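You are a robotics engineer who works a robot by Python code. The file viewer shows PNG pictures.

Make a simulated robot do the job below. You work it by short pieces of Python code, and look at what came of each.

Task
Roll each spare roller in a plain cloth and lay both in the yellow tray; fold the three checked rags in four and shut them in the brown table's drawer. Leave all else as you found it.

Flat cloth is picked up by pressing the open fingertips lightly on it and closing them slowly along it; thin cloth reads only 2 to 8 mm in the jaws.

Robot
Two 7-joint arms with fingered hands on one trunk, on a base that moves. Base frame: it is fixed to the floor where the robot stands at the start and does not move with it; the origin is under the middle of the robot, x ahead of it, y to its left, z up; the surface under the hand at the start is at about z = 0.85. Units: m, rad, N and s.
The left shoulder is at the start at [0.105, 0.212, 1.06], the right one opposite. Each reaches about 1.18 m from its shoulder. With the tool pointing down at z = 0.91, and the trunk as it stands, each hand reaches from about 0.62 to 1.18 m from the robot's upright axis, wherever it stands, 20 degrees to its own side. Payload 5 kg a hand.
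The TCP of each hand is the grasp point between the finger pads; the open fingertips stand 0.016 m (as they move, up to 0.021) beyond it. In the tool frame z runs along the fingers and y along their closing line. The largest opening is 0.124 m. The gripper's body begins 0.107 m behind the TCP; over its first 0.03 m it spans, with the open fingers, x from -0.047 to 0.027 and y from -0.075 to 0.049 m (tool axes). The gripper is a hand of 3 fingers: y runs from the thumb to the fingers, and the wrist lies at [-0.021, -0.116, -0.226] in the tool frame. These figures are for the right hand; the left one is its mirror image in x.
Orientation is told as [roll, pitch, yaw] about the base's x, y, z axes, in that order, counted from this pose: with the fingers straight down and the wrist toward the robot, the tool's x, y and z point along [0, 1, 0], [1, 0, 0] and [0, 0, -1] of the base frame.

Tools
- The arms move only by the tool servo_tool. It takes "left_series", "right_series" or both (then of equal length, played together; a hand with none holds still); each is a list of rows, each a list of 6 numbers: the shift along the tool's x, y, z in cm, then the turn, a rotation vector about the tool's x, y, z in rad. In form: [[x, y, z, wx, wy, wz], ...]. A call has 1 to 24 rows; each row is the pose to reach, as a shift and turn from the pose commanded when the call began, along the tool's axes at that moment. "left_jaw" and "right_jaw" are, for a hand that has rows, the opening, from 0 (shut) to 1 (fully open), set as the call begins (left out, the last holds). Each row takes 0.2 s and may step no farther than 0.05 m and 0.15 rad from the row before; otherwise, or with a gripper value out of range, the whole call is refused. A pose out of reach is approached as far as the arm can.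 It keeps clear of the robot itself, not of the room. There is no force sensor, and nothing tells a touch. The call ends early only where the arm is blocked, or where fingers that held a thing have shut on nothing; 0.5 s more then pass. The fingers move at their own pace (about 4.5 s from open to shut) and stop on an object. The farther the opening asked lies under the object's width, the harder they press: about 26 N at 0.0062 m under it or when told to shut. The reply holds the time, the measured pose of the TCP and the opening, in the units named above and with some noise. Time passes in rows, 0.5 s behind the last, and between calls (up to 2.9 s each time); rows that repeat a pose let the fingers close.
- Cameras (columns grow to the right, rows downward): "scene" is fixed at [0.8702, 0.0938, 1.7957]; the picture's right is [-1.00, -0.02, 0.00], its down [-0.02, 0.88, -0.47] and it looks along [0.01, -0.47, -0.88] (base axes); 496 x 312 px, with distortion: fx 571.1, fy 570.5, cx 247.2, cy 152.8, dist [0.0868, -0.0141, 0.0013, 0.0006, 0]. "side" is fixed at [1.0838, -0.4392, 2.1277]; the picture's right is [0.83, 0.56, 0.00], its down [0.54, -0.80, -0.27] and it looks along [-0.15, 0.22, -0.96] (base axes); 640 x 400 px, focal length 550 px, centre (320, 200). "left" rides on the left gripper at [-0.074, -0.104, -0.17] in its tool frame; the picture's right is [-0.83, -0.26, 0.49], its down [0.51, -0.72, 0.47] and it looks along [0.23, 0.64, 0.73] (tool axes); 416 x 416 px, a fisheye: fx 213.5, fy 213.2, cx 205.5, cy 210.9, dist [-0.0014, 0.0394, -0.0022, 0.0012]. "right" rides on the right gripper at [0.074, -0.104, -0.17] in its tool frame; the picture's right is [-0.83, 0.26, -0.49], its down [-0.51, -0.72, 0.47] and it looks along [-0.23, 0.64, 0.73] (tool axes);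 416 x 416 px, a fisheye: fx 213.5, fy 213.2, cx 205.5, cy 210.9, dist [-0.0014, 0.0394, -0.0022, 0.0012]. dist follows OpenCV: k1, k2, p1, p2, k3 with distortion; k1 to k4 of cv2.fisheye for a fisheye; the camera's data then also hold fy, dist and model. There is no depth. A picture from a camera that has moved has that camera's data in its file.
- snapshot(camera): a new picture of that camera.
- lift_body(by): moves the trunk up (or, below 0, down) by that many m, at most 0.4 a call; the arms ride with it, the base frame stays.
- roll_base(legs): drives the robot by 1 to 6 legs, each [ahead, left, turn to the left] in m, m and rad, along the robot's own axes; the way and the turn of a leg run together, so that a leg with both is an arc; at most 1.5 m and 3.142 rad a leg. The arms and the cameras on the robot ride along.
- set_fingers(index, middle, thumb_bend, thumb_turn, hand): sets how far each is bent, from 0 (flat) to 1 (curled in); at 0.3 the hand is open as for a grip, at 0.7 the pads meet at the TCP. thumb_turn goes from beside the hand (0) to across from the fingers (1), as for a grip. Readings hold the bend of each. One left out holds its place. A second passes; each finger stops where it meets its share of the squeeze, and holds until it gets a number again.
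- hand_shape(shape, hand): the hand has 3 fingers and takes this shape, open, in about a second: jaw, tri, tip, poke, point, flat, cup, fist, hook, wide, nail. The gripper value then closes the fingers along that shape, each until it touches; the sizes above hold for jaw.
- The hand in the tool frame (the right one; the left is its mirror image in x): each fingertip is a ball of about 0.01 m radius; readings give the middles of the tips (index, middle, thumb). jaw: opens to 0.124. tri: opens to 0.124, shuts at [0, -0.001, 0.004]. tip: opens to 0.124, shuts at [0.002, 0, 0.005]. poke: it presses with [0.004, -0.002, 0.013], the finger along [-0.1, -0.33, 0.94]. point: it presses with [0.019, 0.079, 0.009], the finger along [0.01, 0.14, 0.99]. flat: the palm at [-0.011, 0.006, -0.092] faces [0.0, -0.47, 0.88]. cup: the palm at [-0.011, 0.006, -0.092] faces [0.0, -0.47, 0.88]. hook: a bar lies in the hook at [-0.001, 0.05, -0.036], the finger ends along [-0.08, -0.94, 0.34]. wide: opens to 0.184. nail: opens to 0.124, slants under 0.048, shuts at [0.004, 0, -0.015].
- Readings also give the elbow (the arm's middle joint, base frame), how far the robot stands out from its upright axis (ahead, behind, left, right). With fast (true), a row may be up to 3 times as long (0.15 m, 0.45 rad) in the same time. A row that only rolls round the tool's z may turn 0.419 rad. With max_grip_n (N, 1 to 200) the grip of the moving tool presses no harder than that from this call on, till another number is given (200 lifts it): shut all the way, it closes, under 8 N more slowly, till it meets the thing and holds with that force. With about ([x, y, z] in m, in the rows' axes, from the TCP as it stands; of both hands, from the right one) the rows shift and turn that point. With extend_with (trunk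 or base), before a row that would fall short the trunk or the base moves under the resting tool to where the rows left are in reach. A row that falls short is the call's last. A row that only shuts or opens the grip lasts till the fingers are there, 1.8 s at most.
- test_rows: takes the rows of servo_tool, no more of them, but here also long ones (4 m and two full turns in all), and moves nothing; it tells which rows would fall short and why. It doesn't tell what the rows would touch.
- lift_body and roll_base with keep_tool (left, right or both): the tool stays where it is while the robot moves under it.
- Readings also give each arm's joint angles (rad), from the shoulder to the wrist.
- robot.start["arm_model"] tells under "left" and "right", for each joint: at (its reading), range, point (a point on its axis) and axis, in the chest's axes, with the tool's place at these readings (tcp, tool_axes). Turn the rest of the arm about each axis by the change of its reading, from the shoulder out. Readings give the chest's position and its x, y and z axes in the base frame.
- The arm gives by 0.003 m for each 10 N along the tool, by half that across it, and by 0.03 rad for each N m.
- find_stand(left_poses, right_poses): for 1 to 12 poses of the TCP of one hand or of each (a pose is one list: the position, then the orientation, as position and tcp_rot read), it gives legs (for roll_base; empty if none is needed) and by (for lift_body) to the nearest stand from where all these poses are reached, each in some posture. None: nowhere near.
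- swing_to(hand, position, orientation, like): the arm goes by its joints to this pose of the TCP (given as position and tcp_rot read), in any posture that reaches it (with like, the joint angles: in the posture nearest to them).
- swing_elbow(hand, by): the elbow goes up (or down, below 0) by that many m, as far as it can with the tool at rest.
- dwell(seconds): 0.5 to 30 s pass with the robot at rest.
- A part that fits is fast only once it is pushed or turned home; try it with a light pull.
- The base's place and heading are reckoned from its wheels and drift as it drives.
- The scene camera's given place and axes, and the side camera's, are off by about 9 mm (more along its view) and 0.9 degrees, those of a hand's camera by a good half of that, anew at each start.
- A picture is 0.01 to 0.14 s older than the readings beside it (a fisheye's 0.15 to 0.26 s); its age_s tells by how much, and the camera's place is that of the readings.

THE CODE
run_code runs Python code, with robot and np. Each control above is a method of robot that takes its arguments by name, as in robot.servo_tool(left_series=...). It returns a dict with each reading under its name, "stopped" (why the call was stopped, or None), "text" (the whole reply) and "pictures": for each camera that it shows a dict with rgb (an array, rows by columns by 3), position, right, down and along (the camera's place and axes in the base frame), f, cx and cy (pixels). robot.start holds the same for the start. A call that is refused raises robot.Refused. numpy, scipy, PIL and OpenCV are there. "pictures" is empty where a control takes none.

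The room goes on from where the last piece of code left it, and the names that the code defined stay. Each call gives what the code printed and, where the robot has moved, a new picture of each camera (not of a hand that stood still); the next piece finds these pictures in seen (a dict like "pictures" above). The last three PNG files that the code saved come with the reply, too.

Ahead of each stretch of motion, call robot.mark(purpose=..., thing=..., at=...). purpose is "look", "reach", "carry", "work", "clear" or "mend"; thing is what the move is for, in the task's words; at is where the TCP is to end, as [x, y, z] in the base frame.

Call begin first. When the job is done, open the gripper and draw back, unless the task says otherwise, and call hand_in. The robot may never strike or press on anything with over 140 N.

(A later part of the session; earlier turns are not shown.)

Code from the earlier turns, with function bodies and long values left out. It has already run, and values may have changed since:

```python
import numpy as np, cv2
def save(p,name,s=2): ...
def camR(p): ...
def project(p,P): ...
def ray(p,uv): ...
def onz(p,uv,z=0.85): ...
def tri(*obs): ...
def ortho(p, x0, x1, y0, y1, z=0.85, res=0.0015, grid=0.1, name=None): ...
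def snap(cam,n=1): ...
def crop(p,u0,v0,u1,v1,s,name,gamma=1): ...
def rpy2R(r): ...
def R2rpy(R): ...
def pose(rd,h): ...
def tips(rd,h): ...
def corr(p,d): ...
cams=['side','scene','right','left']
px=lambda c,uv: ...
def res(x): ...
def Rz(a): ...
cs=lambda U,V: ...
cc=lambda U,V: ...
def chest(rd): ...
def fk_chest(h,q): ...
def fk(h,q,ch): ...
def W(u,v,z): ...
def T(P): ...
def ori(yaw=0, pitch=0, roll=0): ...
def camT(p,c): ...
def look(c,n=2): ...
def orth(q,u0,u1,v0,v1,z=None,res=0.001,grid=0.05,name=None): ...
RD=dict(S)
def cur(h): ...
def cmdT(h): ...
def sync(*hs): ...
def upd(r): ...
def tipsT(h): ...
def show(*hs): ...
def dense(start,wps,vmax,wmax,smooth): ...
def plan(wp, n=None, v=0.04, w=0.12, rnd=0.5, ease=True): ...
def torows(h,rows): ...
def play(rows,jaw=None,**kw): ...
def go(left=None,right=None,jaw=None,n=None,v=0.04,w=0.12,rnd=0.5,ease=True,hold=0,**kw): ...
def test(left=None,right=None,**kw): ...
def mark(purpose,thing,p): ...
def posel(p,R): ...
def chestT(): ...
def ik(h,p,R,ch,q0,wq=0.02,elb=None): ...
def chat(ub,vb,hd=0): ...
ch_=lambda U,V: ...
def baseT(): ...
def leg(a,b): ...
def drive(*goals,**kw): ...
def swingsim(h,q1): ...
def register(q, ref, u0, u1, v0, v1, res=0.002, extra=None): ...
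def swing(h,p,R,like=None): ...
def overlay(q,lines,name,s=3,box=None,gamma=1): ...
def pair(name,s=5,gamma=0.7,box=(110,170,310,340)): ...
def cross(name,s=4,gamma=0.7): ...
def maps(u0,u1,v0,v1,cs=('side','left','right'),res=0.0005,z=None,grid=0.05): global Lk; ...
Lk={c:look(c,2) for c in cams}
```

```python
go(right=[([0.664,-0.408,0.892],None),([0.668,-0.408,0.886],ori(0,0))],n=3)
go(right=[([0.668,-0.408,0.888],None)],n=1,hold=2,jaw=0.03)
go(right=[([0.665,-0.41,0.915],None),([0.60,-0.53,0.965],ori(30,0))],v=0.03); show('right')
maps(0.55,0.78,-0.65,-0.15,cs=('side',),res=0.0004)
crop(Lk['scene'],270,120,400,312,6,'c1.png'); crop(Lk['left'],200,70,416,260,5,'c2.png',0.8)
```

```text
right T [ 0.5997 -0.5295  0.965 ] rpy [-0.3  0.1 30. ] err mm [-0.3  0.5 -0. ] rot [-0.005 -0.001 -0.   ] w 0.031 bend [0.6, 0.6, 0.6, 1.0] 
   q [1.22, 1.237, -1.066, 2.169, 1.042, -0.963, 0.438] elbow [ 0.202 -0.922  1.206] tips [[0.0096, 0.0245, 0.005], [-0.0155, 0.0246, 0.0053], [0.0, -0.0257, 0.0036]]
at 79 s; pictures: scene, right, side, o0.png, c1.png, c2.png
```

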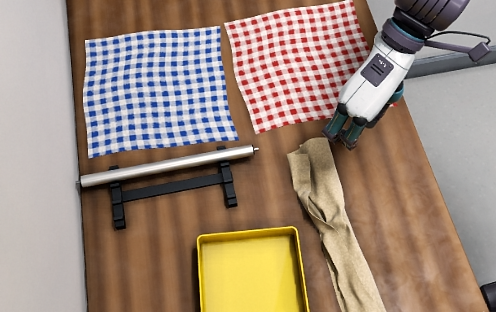

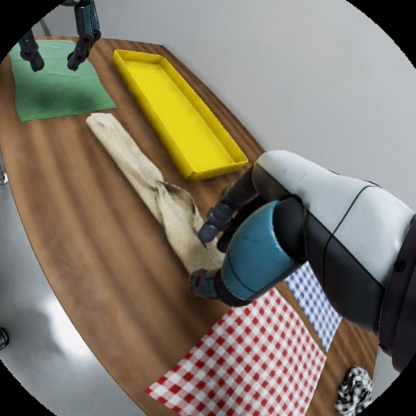

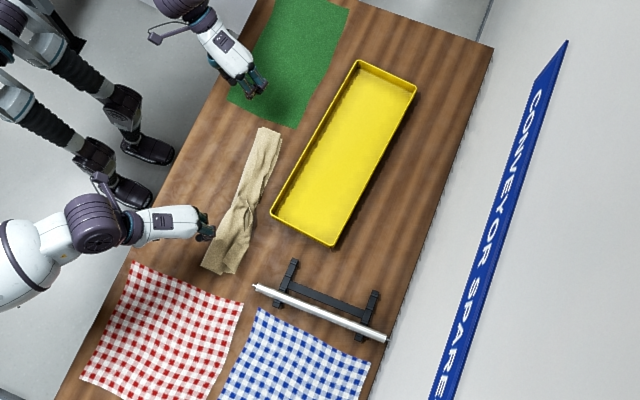

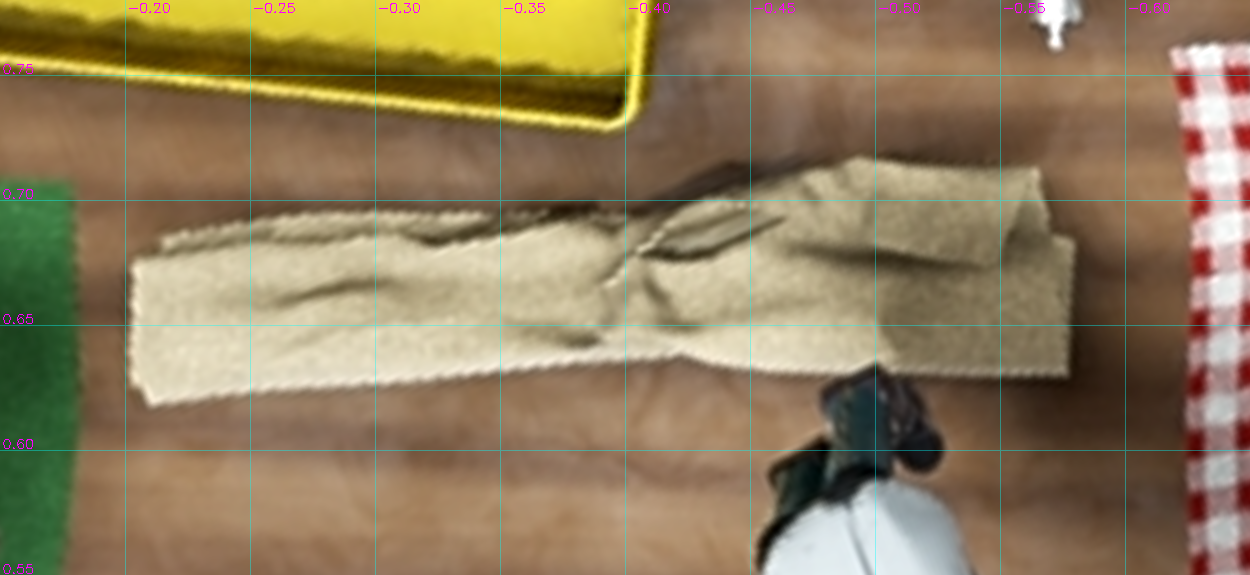

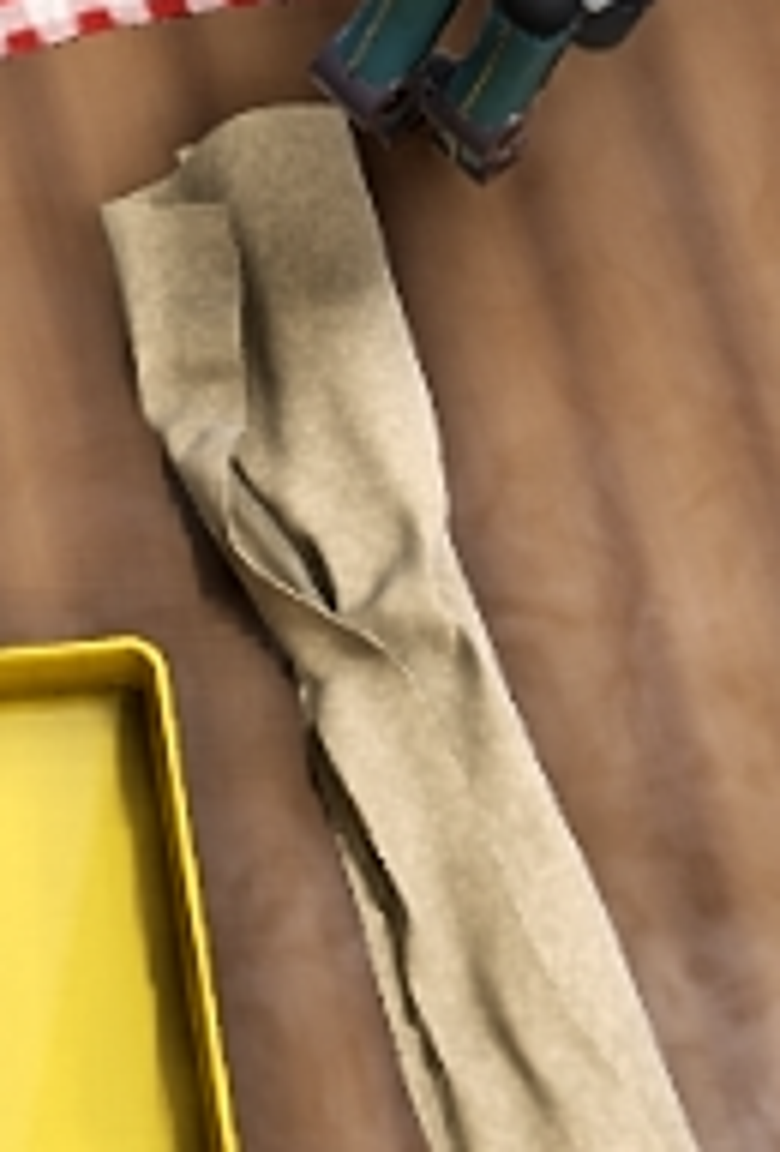

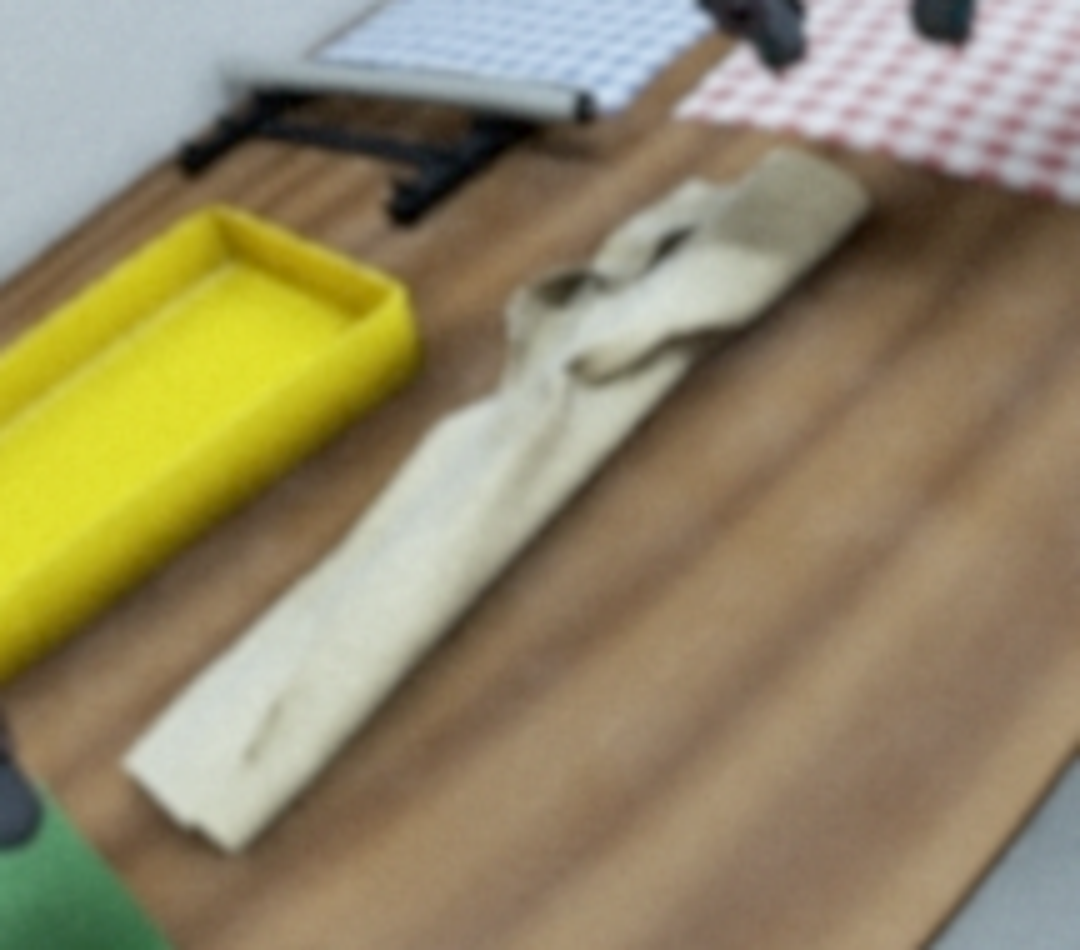

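```python
mark('mend','plain beige cloth',[0.694,-0.52,0.869])
mv=dict(left=[([0.63,-0.22,0.94],ori(-55,3)),([0.676,-0.248,0.90],ori(-87,1.3))],right=[([0.66,-0.525,0.94],ori(65,1)),([0.694,-0.520,0.90],ori(90,1.3))])
r=test(**mv)
if 'fall short' not in r['text']:
    go(**mv,jaw=0.046); show()
    maps(0.58,0.78,-0.62,-0.16,cs=('left','right'),res=0.0004,z=0.858)
    pair('c1.png',s=4)
```

```text
13 rows: every row is in reach
left fingertips at the last pose, as now bent (base frame): [[0.713, -0.128, 0.895], [0.736, -0.122, 0.895], [0.707, -0.072, 0.895]]
right fingertips at the last pose, as now bent (base frame): [[0.773, -0.34, 0.896], [0.798, -0.335, 0.895], [0.793, -0.388, 0.897]]
left T [ 0.6761 -0.2476  0.9001] rpy [  0.1  -1.4 -87. ] err mm [0.1 0.4 0.1] rot [-0.002 -0.001 -0.   ] w 0.0434 bend [0.55, 0.55, 0.56, 1.0] 
   q [1.292, 0.62, -1.086, 1.658, 1.496, -1.154, -0.702] elbow [0.387 0.195 1.087] tips [[-0.009, 0.0335, 0.0051], [0.0152, 0.0323, 0.005], [0.0001, -0.0329, 0.004]]
right T [ 0.6933 -0.5193  0.9005] rpy [ 0.1 -1.  90. ] err mm [-0.7  0.7  0.5] rot [-0.006  0.002 -0.   ] w 0.0457 bend [0.55, 0.55, 0.56, 1.0] 
   q [1.314, 0.908, -1.082, 1.534, 1.81, -1.232, -1.138] elbow [ 0.32  -0.838  1.145] tips [[0.0089, 0.0324, 0.0056], [-0.0163, 0.0334, 0.0046], [0.0002, -0.0335, 0.003]]
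at 82 s; pictures: scene, right, left, side, o0.png, o1.png, c1.png
```

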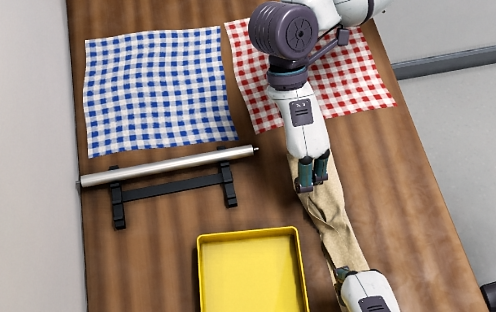

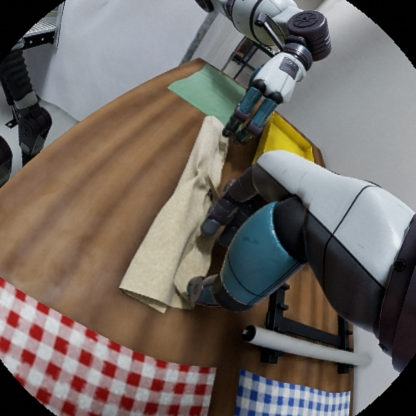

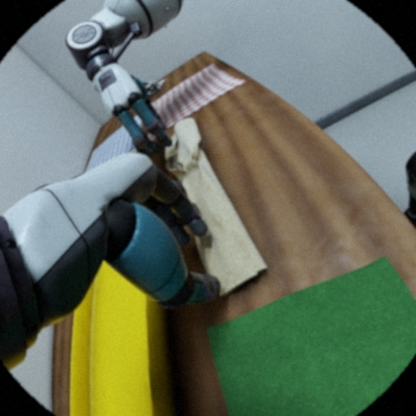

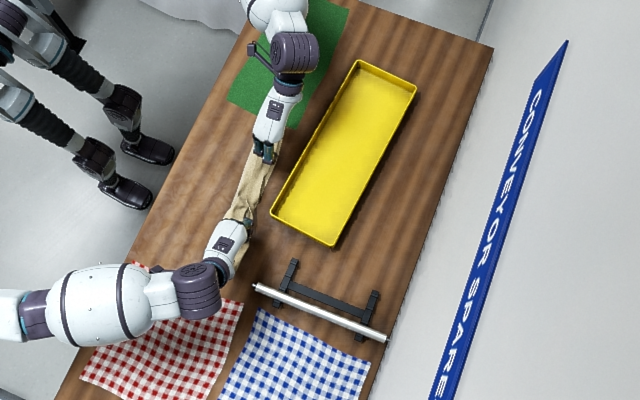

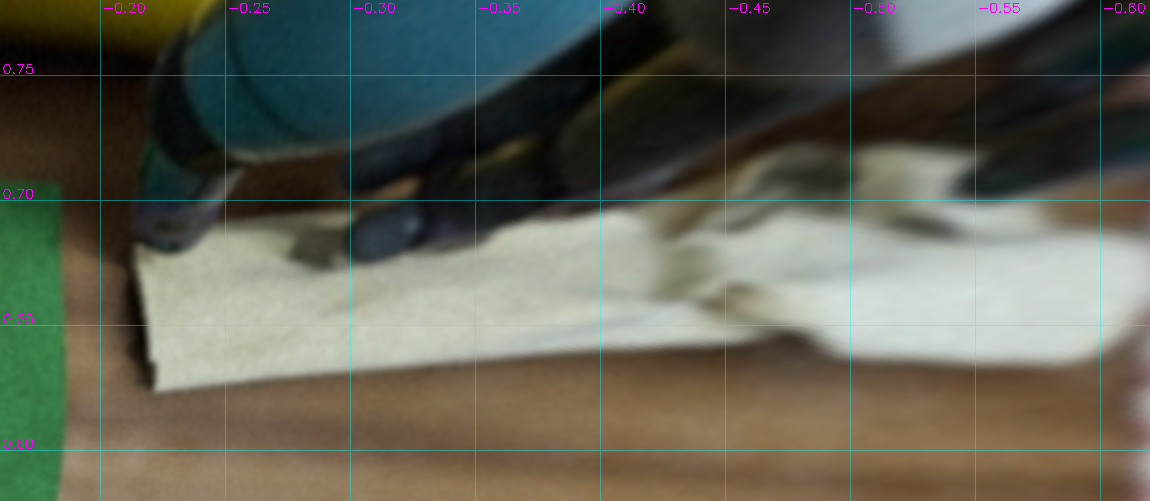

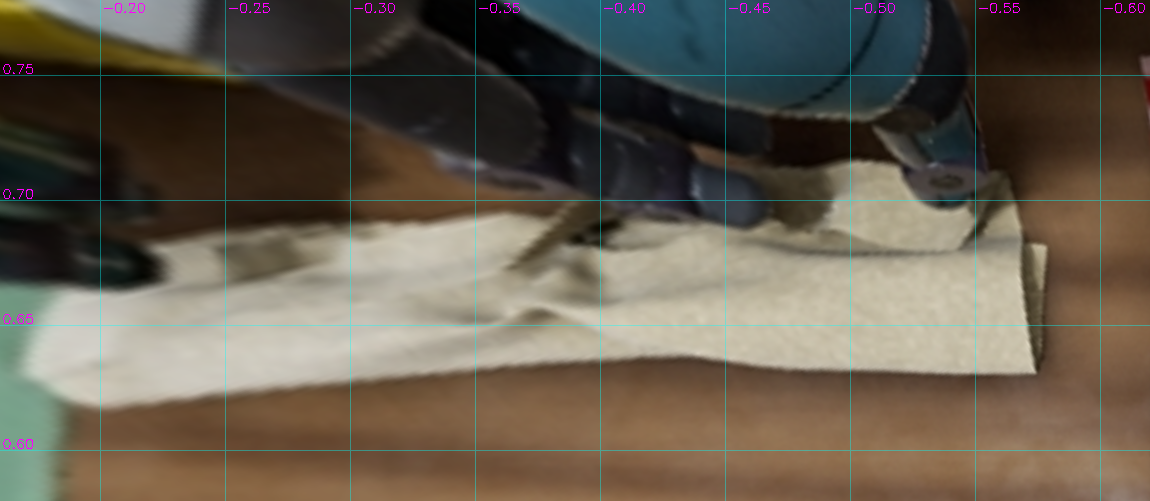

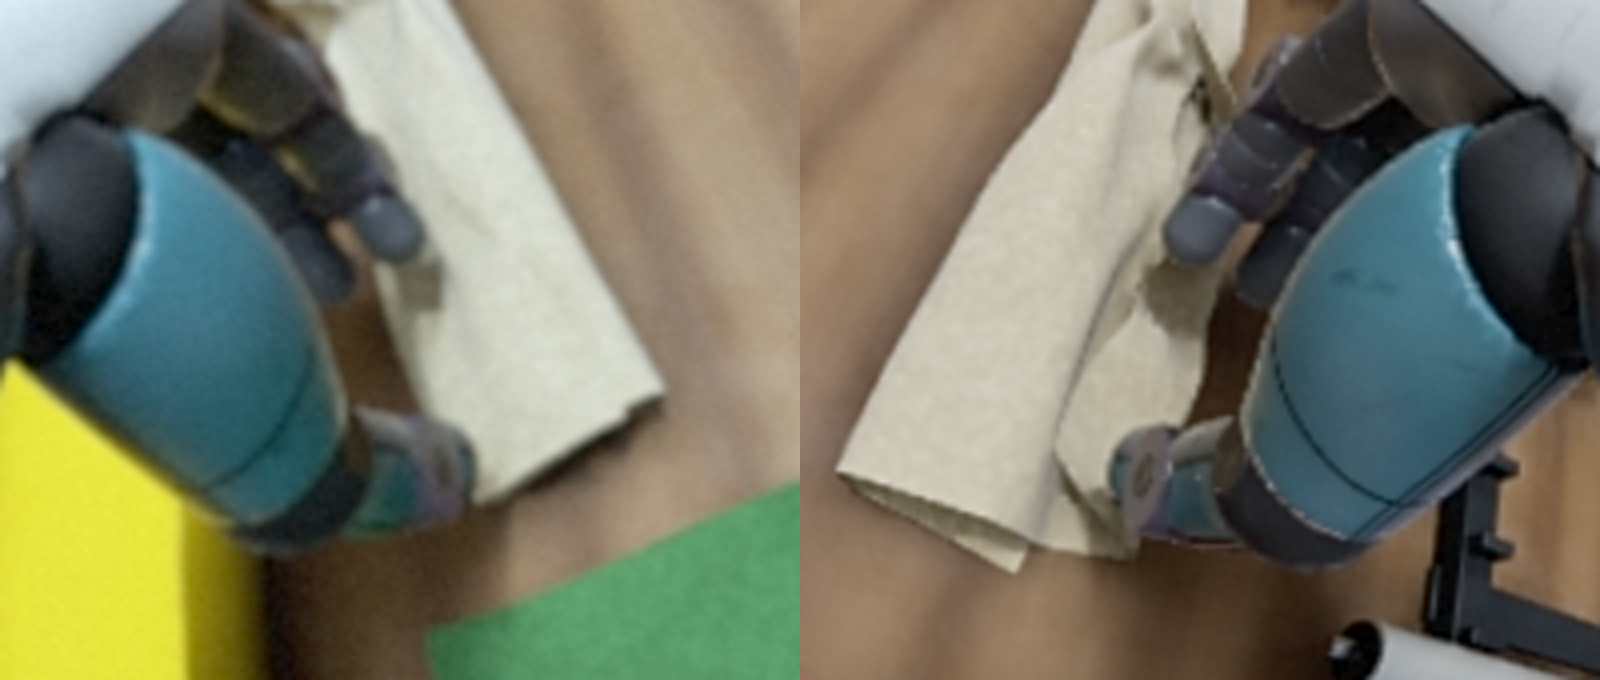

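```python
go(left=[([0.674,-0.251,0.869],None)],right=[([0.696,-0.512,0.8675],None)],n=4); show()
def pinch(hs,adv=0.8,dz=-0.001,extra=3):
    # close while the hand moves toward its fingers, so that the thumb does the sweeping
    wp={}; w=max(RD[h+'_gripper_width'] for h in hs)
    for h in hs:
        p,R=cmdT(h); d=R[:,1].copy(); d[2]=0; d/=np.linalg.norm(d)
        a=adv[h] if isinstance(adv,dict) else adv
        wp[h]=[(p+d*a*RD[h+'_gripper_width']/2+np.array([0,0,dz]),R)]
    return go(**wp,n=max(2,int(round(w/0.0275/0.2))-1),ease=False,hold=extra,jaw=0.0)
pinch(('left','right')); show()
pair('c1.png',s=4)
```

```text
left T [ 0.6738 -0.2498  0.8709] rpy [  0.2  -1.3 -86.9] err mm [-0.2  1.2  1.9] rot [-0.    -0.003  0.002] w 0.0436 bend [0.55, 0.55, 0.57, 1.0] 
   q [1.269, 0.614, -1.112, 1.635, 1.48, -1.115, -0.723] elbow [0.382 0.192 1.078] tips [[-0.009, 0.0335, 0.0051], [0.0152, 0.0323, 0.005], [0.0, -0.0336, 0.0037]]
right T [ 0.6955 -0.512   0.8691] rpy [ 0.1 -0.9 89.9] err mm [-0.5  0.   1.6] rot [-0.007  0.002 -0.001] w 0.0463 bend [0.55, 0.55, 0.55, 1.0] 
   q [1.283, 0.88, -1.089, 1.503, 1.787, -1.204, -1.161] elbow [ 0.322 -0.829  1.13 ] tips [[0.0089, 0.0324, 0.0056], [-0.0163, 0.0334, 0.0046], [0.0002, -0.0335, 0.003]]
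left T [ 0.6739 -0.2676  0.8704] rpy [  0.1  -1.5 -87. ] err mm [-1.   0.9  2.4] rot [-0.003 -0.002 -0.   ] w 0.0 bend [0.69, 0.73, 0.7, 1.0] 
   q [1.272, 0.585, -1.117, 1.627, 1.464, -1.114, -0.703] elbow [0.389 0.18  1.075] tips [[-0.0081, 0.0055, 0.0057], [0.0151, -0.0006, 0.0003], [0.0034, -0.0101, 0.004]]
right T [ 0.6955 -0.4926  0.87  ] rpy [ 0.  -0.9 89.8] err mm [-0.5  0.9  3.5] rot [-0.007  0.    -0.003] w 0.0 bend [0.7, 0.72, 0.7, 1.0] 
   q [1.297, 0.862, -1.112, 1.517, 1.777, -1.185, -1.129] elbow [ 0.33  -0.824  1.13 ] tips [[0.0063, 0.0043, 0.0051], [-0.0159, 0.0005, 0.0039], [-0.0007, -0.0145, 0.0043]]
at 86 s; pictures: scene, right, left, side, c1.png
```

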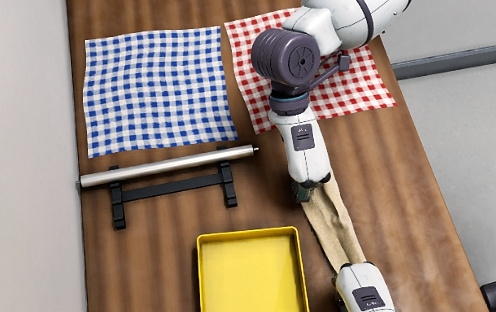

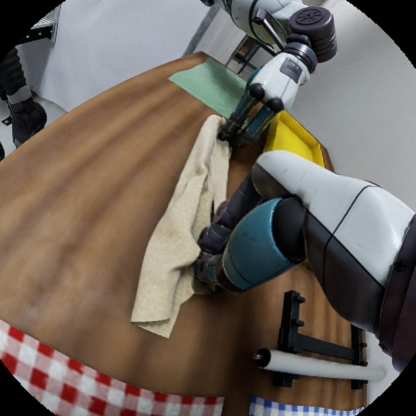

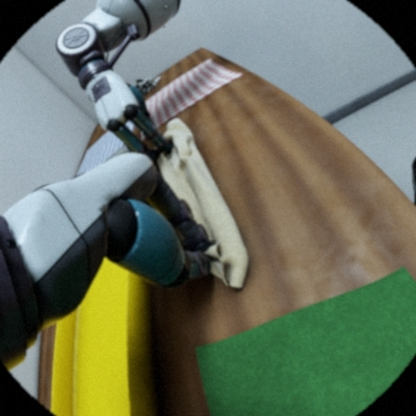

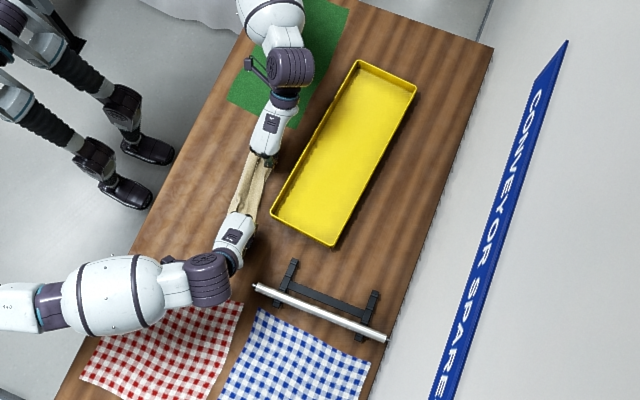

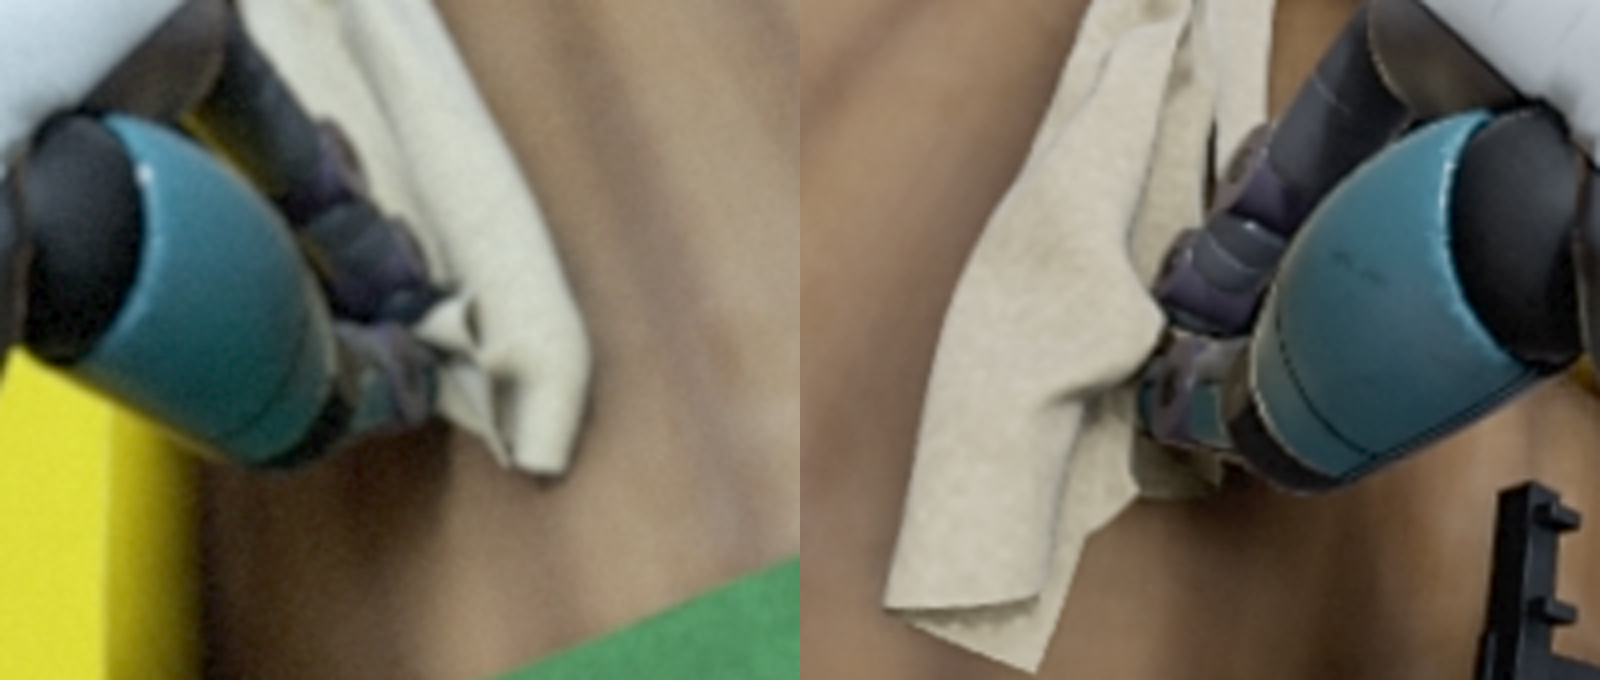

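```python
go(left=[([0.672,-0.262,0.89],None),([0.662,-0.258,0.91],ori(-87,0))],right=[([0.694,-0.498,0.89],None),([0.680,-0.504,0.915],ori(90,0))],n=6); show()
Lk={c:look(c,2) for c in cams}
crop(Lk['right'],60,40,300,370,4,'c1.png',0.8); crop(Lk['left'],110,40,350,370,4,'c2.png',0.8); crop(Lk['scene'],270,120,400,312,5,'c3.png')
```

```text
left T [ 0.6625 -0.2585  0.9109] rpy [  0.3  -0.3 -86.8] err mm [ 0.5 -0.5  0.9] rot [-0.005 -0.005  0.004] w 0.0 bend [0.69, 0.73, 0.7, 1.0] 
   q [1.306, 0.621, -1.101, 1.71, 1.461, -1.164, -0.63] elbow [0.39  0.195 1.091] tips [[-0.008, 0.0072, 0.0064], [0.0161, 0.0003, 0.0016], [0.0029, -0.0098, 0.0032]]
right T [ 0.6791 -0.5017  0.9158] rpy [ 0.1  0.  89.8] err mm [-0.9  2.3  0.8] rot [ 0.     0.002 -0.003] w 0.0 bend [0.7, 0.72, 0.7, 1.0] 
   q [1.325, 0.918, -1.086, 1.613, 1.777, -1.229, -1.056] elbow [ 0.319 -0.842  1.149] tips [[0.0094, 0.0036, 0.005], [-0.0159, 0.0005, 0.0039], [-0.0007, -0.0145, 0.0043]]
at 89 s; pictures: scene, right, left, side, c1.png, c2.png, c3.png
```

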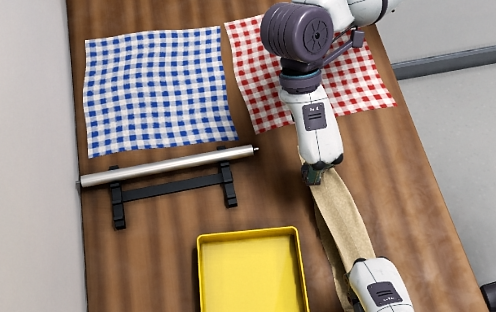

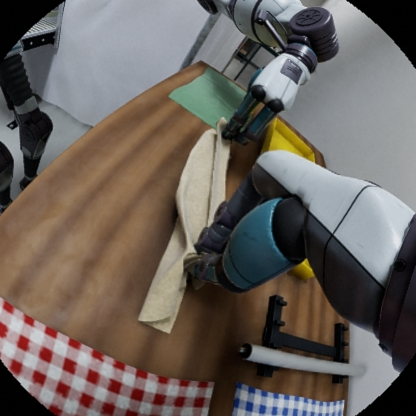

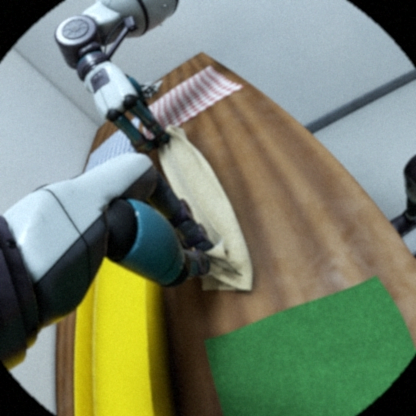

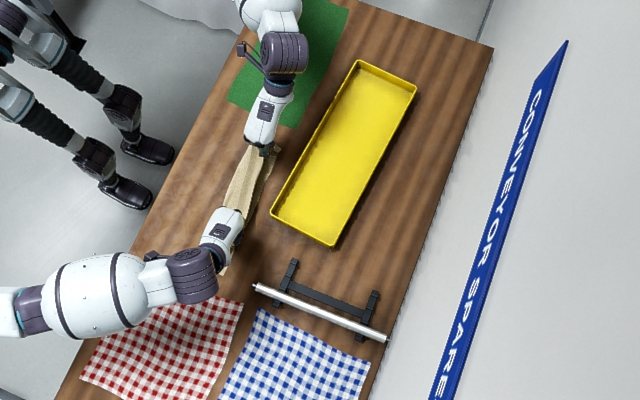

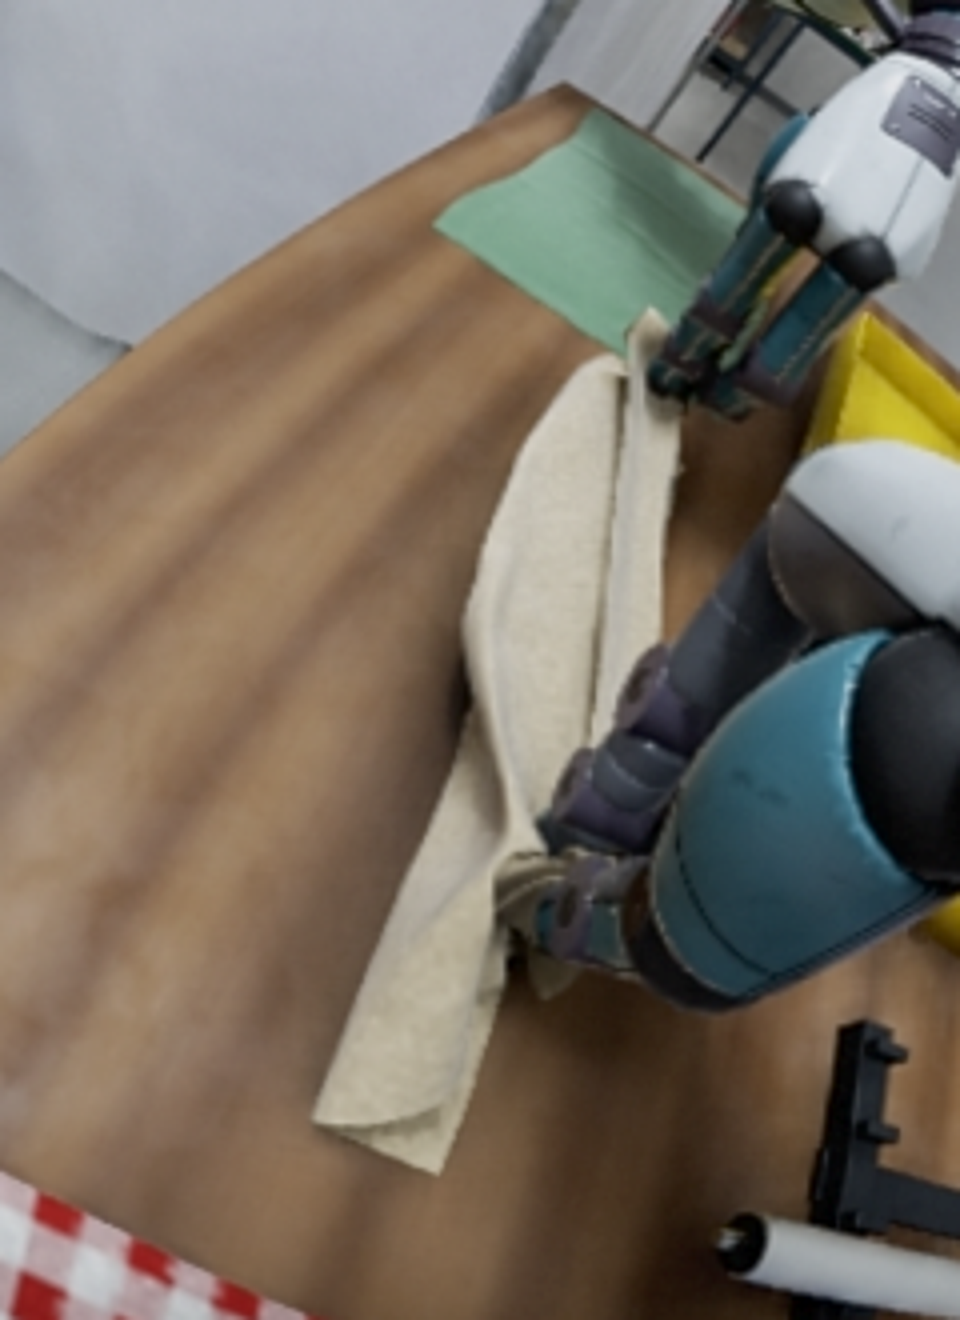

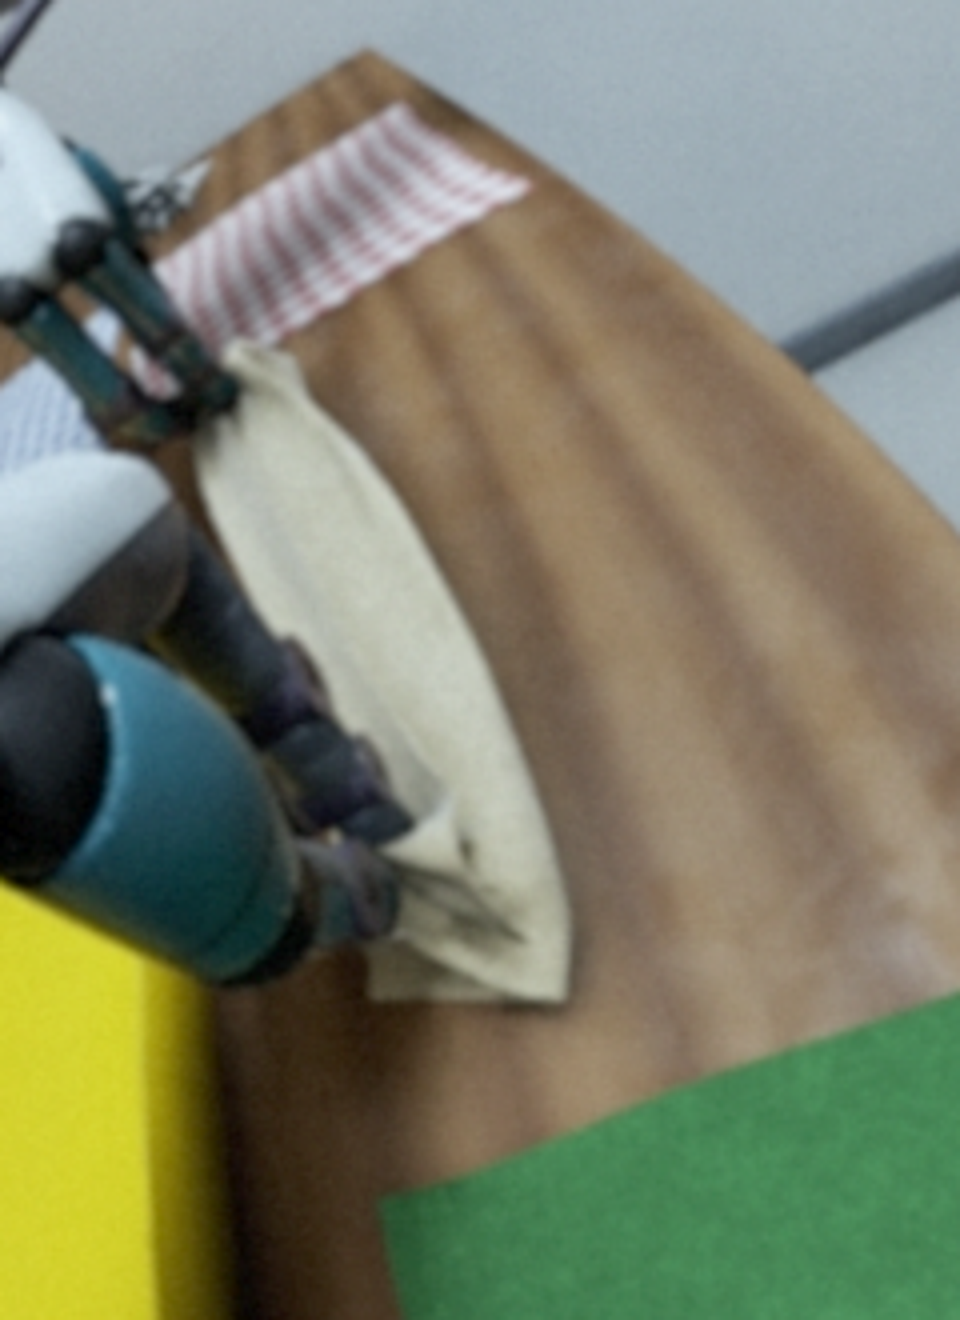

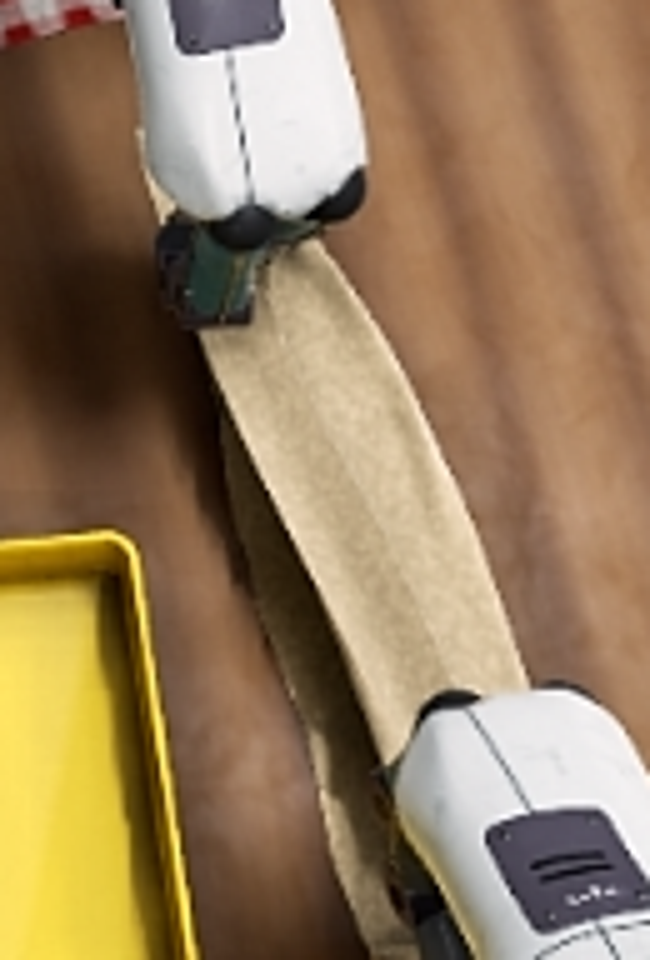

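```python
mark('mend','plain beige cloth',[0.535,-0.51,0.878])
mv=dict(left=[([0.625,-0.256,0.918],None),([0.575,-0.254,0.905],None),([0.540,-0.252,0.880],None)],right=[([0.63,-0.507,0.925],None),([0.575,-0.512,0.908],None),([0.535,-0.515,0.880],None)])
r=test(**mv,v=0.018)
if 'fall short' not in r['text']:
    go(**mv,v=0.018); show()
    maps(0.45,0.75,-0.65,-0.15,cs=('side','left','right'))
```

```text
11 rows: every row is in reach
left fingertips at the last pose, as now bent (base frame): [[0.576, -0.14, 0.874], [0.597, -0.127, 0.878], [0.582, -0.122, 0.877]]
right fingertips at the last pose, as now bent (base frame): [[0.621, -0.389, 0.875], [0.646, -0.386, 0.876], [0.634, -0.404, 0.876]]
left T [ 0.5403 -0.2541  0.8808] rpy [  0.1  -0.3 -87. ] err mm [ 0.3 -2.1  0.8] rot [-0.005 -0.002 -0.   ] w 0.0 bend [0.67, 0.72, 0.7, 1.0] 
   q [1.18, 0.752, -1.141, 2.011, 1.328, -1.086, -0.461] elbow [0.333 0.246 1.074] tips [[-0.0077, 0.008, 0.0065], [0.0159, 0.0008, 0.0023], [0.0032, -0.0071, 0.0032]]
right T [ 0.5337 -0.5111  0.8811] rpy [ 0.1 -0.2 89.9] err mm [-1.3  3.9  1.1] rot [ 0.004  0.002 -0.001] w 0.0 bend [0.7, 0.71, 0.7, 1.0] 
   q [1.161, 1.161, -1.122, 1.972, 1.745, -1.03, -0.983] elbow [ 0.218 -0.907  1.173] tips [[0.0093, 0.0037, 0.0043], [-0.016, 0.0047, 0.0042], [-0.0015, -0.0126, 0.004]]
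at 93 s; pictures: scene, right, left, side, o0.png, o1.png, o2.png
```

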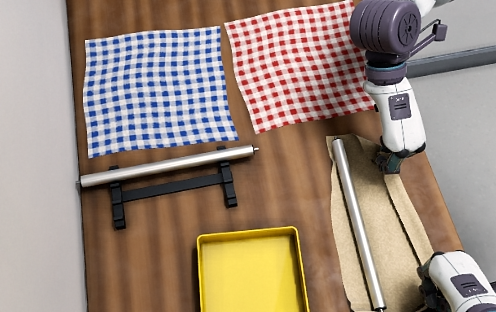

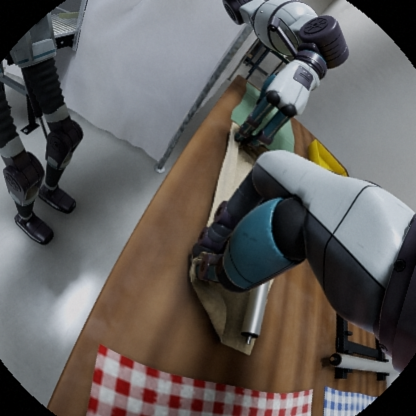

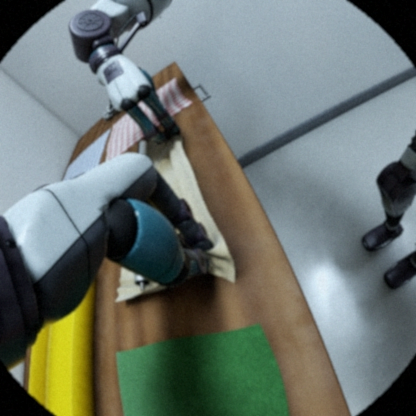

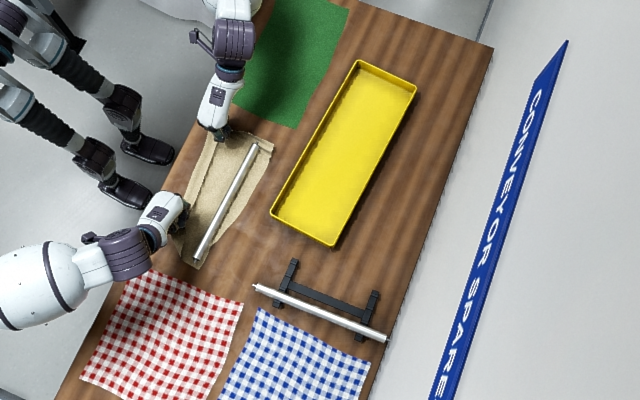

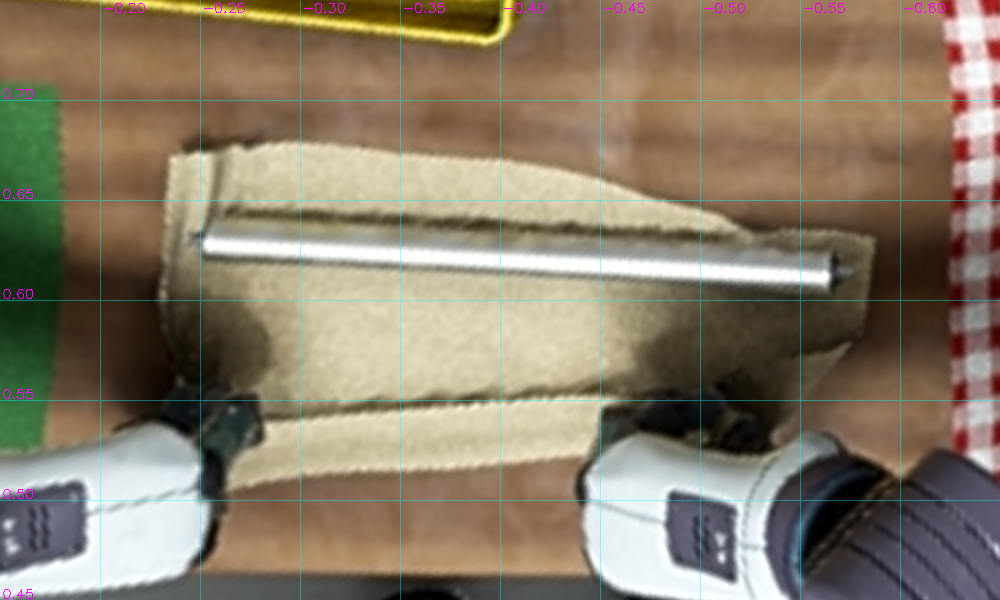

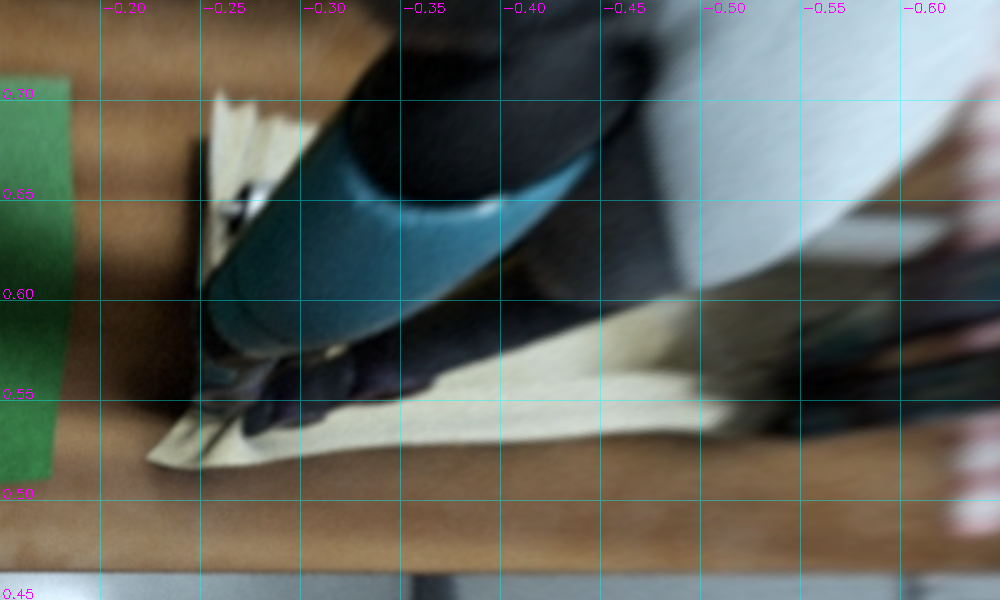

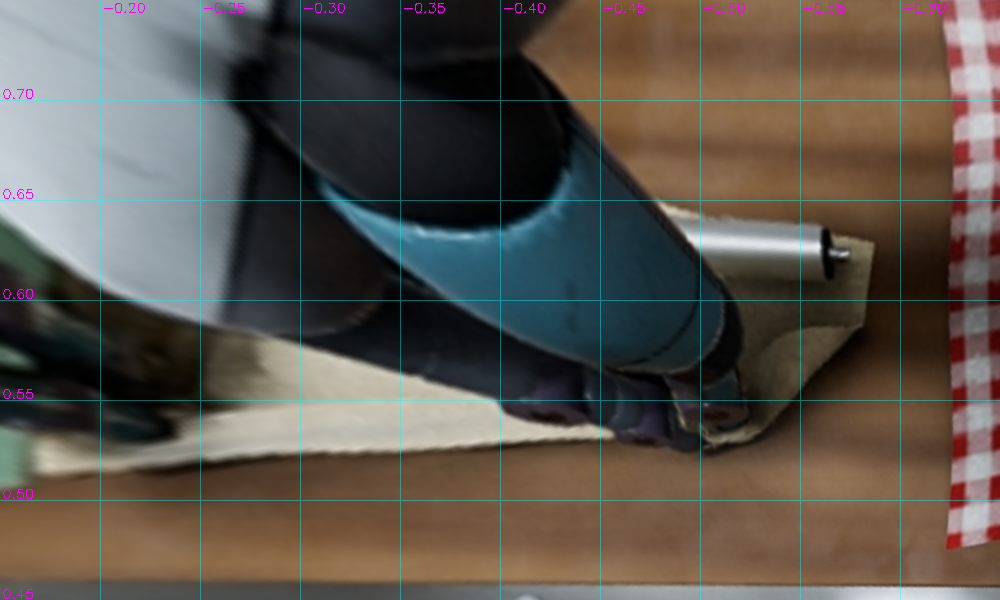

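```python
go(left=[([0.534,-0.255,0.878],None)],right=[([0.527,-0.510,0.878],None)],n=1,hold=3,jaw=0.045)
go(left=[([0.532,-0.25,0.91],None),([0.53,-0.22,0.95],ori(-70,0))],right=[([0.525,-0.513,0.91],None),([0.53,-0.55,0.95],ori(70,0))],v=0.03); show()
maps(0.45,0.75,-0.65,-0.15,cs=('side','left','right'))
```

```text
left T [ 0.5302 -0.219   0.9495] rpy [  0.   -0.3 -70.1] err mm [ 0.2  1.  -0.5] rot [-0.005 -0.002 -0.002] w 0.0434 bend [0.56, 0.55, 0.57, 1.0] 
   q [1.197, 0.867, -1.066, 2.19, 1.201, -1.108, -0.061] elbow [0.309 0.287 1.106] tips [[-0.0083, 0.0325, 0.0055], [0.0147, 0.0329, 0.0054], [0.0, -0.0335, 0.0047]]
right T [ 0.5298 -0.5494  0.9504] rpy [ 0.2  0.4 69.8] err mm [-0.2  0.6  0.4] rot [-0.005  0.006 -0.003] w 0.0445 bend [0.55, 0.55, 0.57, 1.0] 
   q [1.173, 1.328, -1.054, 2.11, 1.669, -0.923, -0.599] elbow [ 0.166 -0.937  1.227] tips [[0.0099, 0.0323, 0.005], [-0.0165, 0.0319, 0.005], [-0.0004, -0.0342, 0.0038]]
at 96 s; pictures: scene, right, left, side, o0.png, o1.png, o2.png
```

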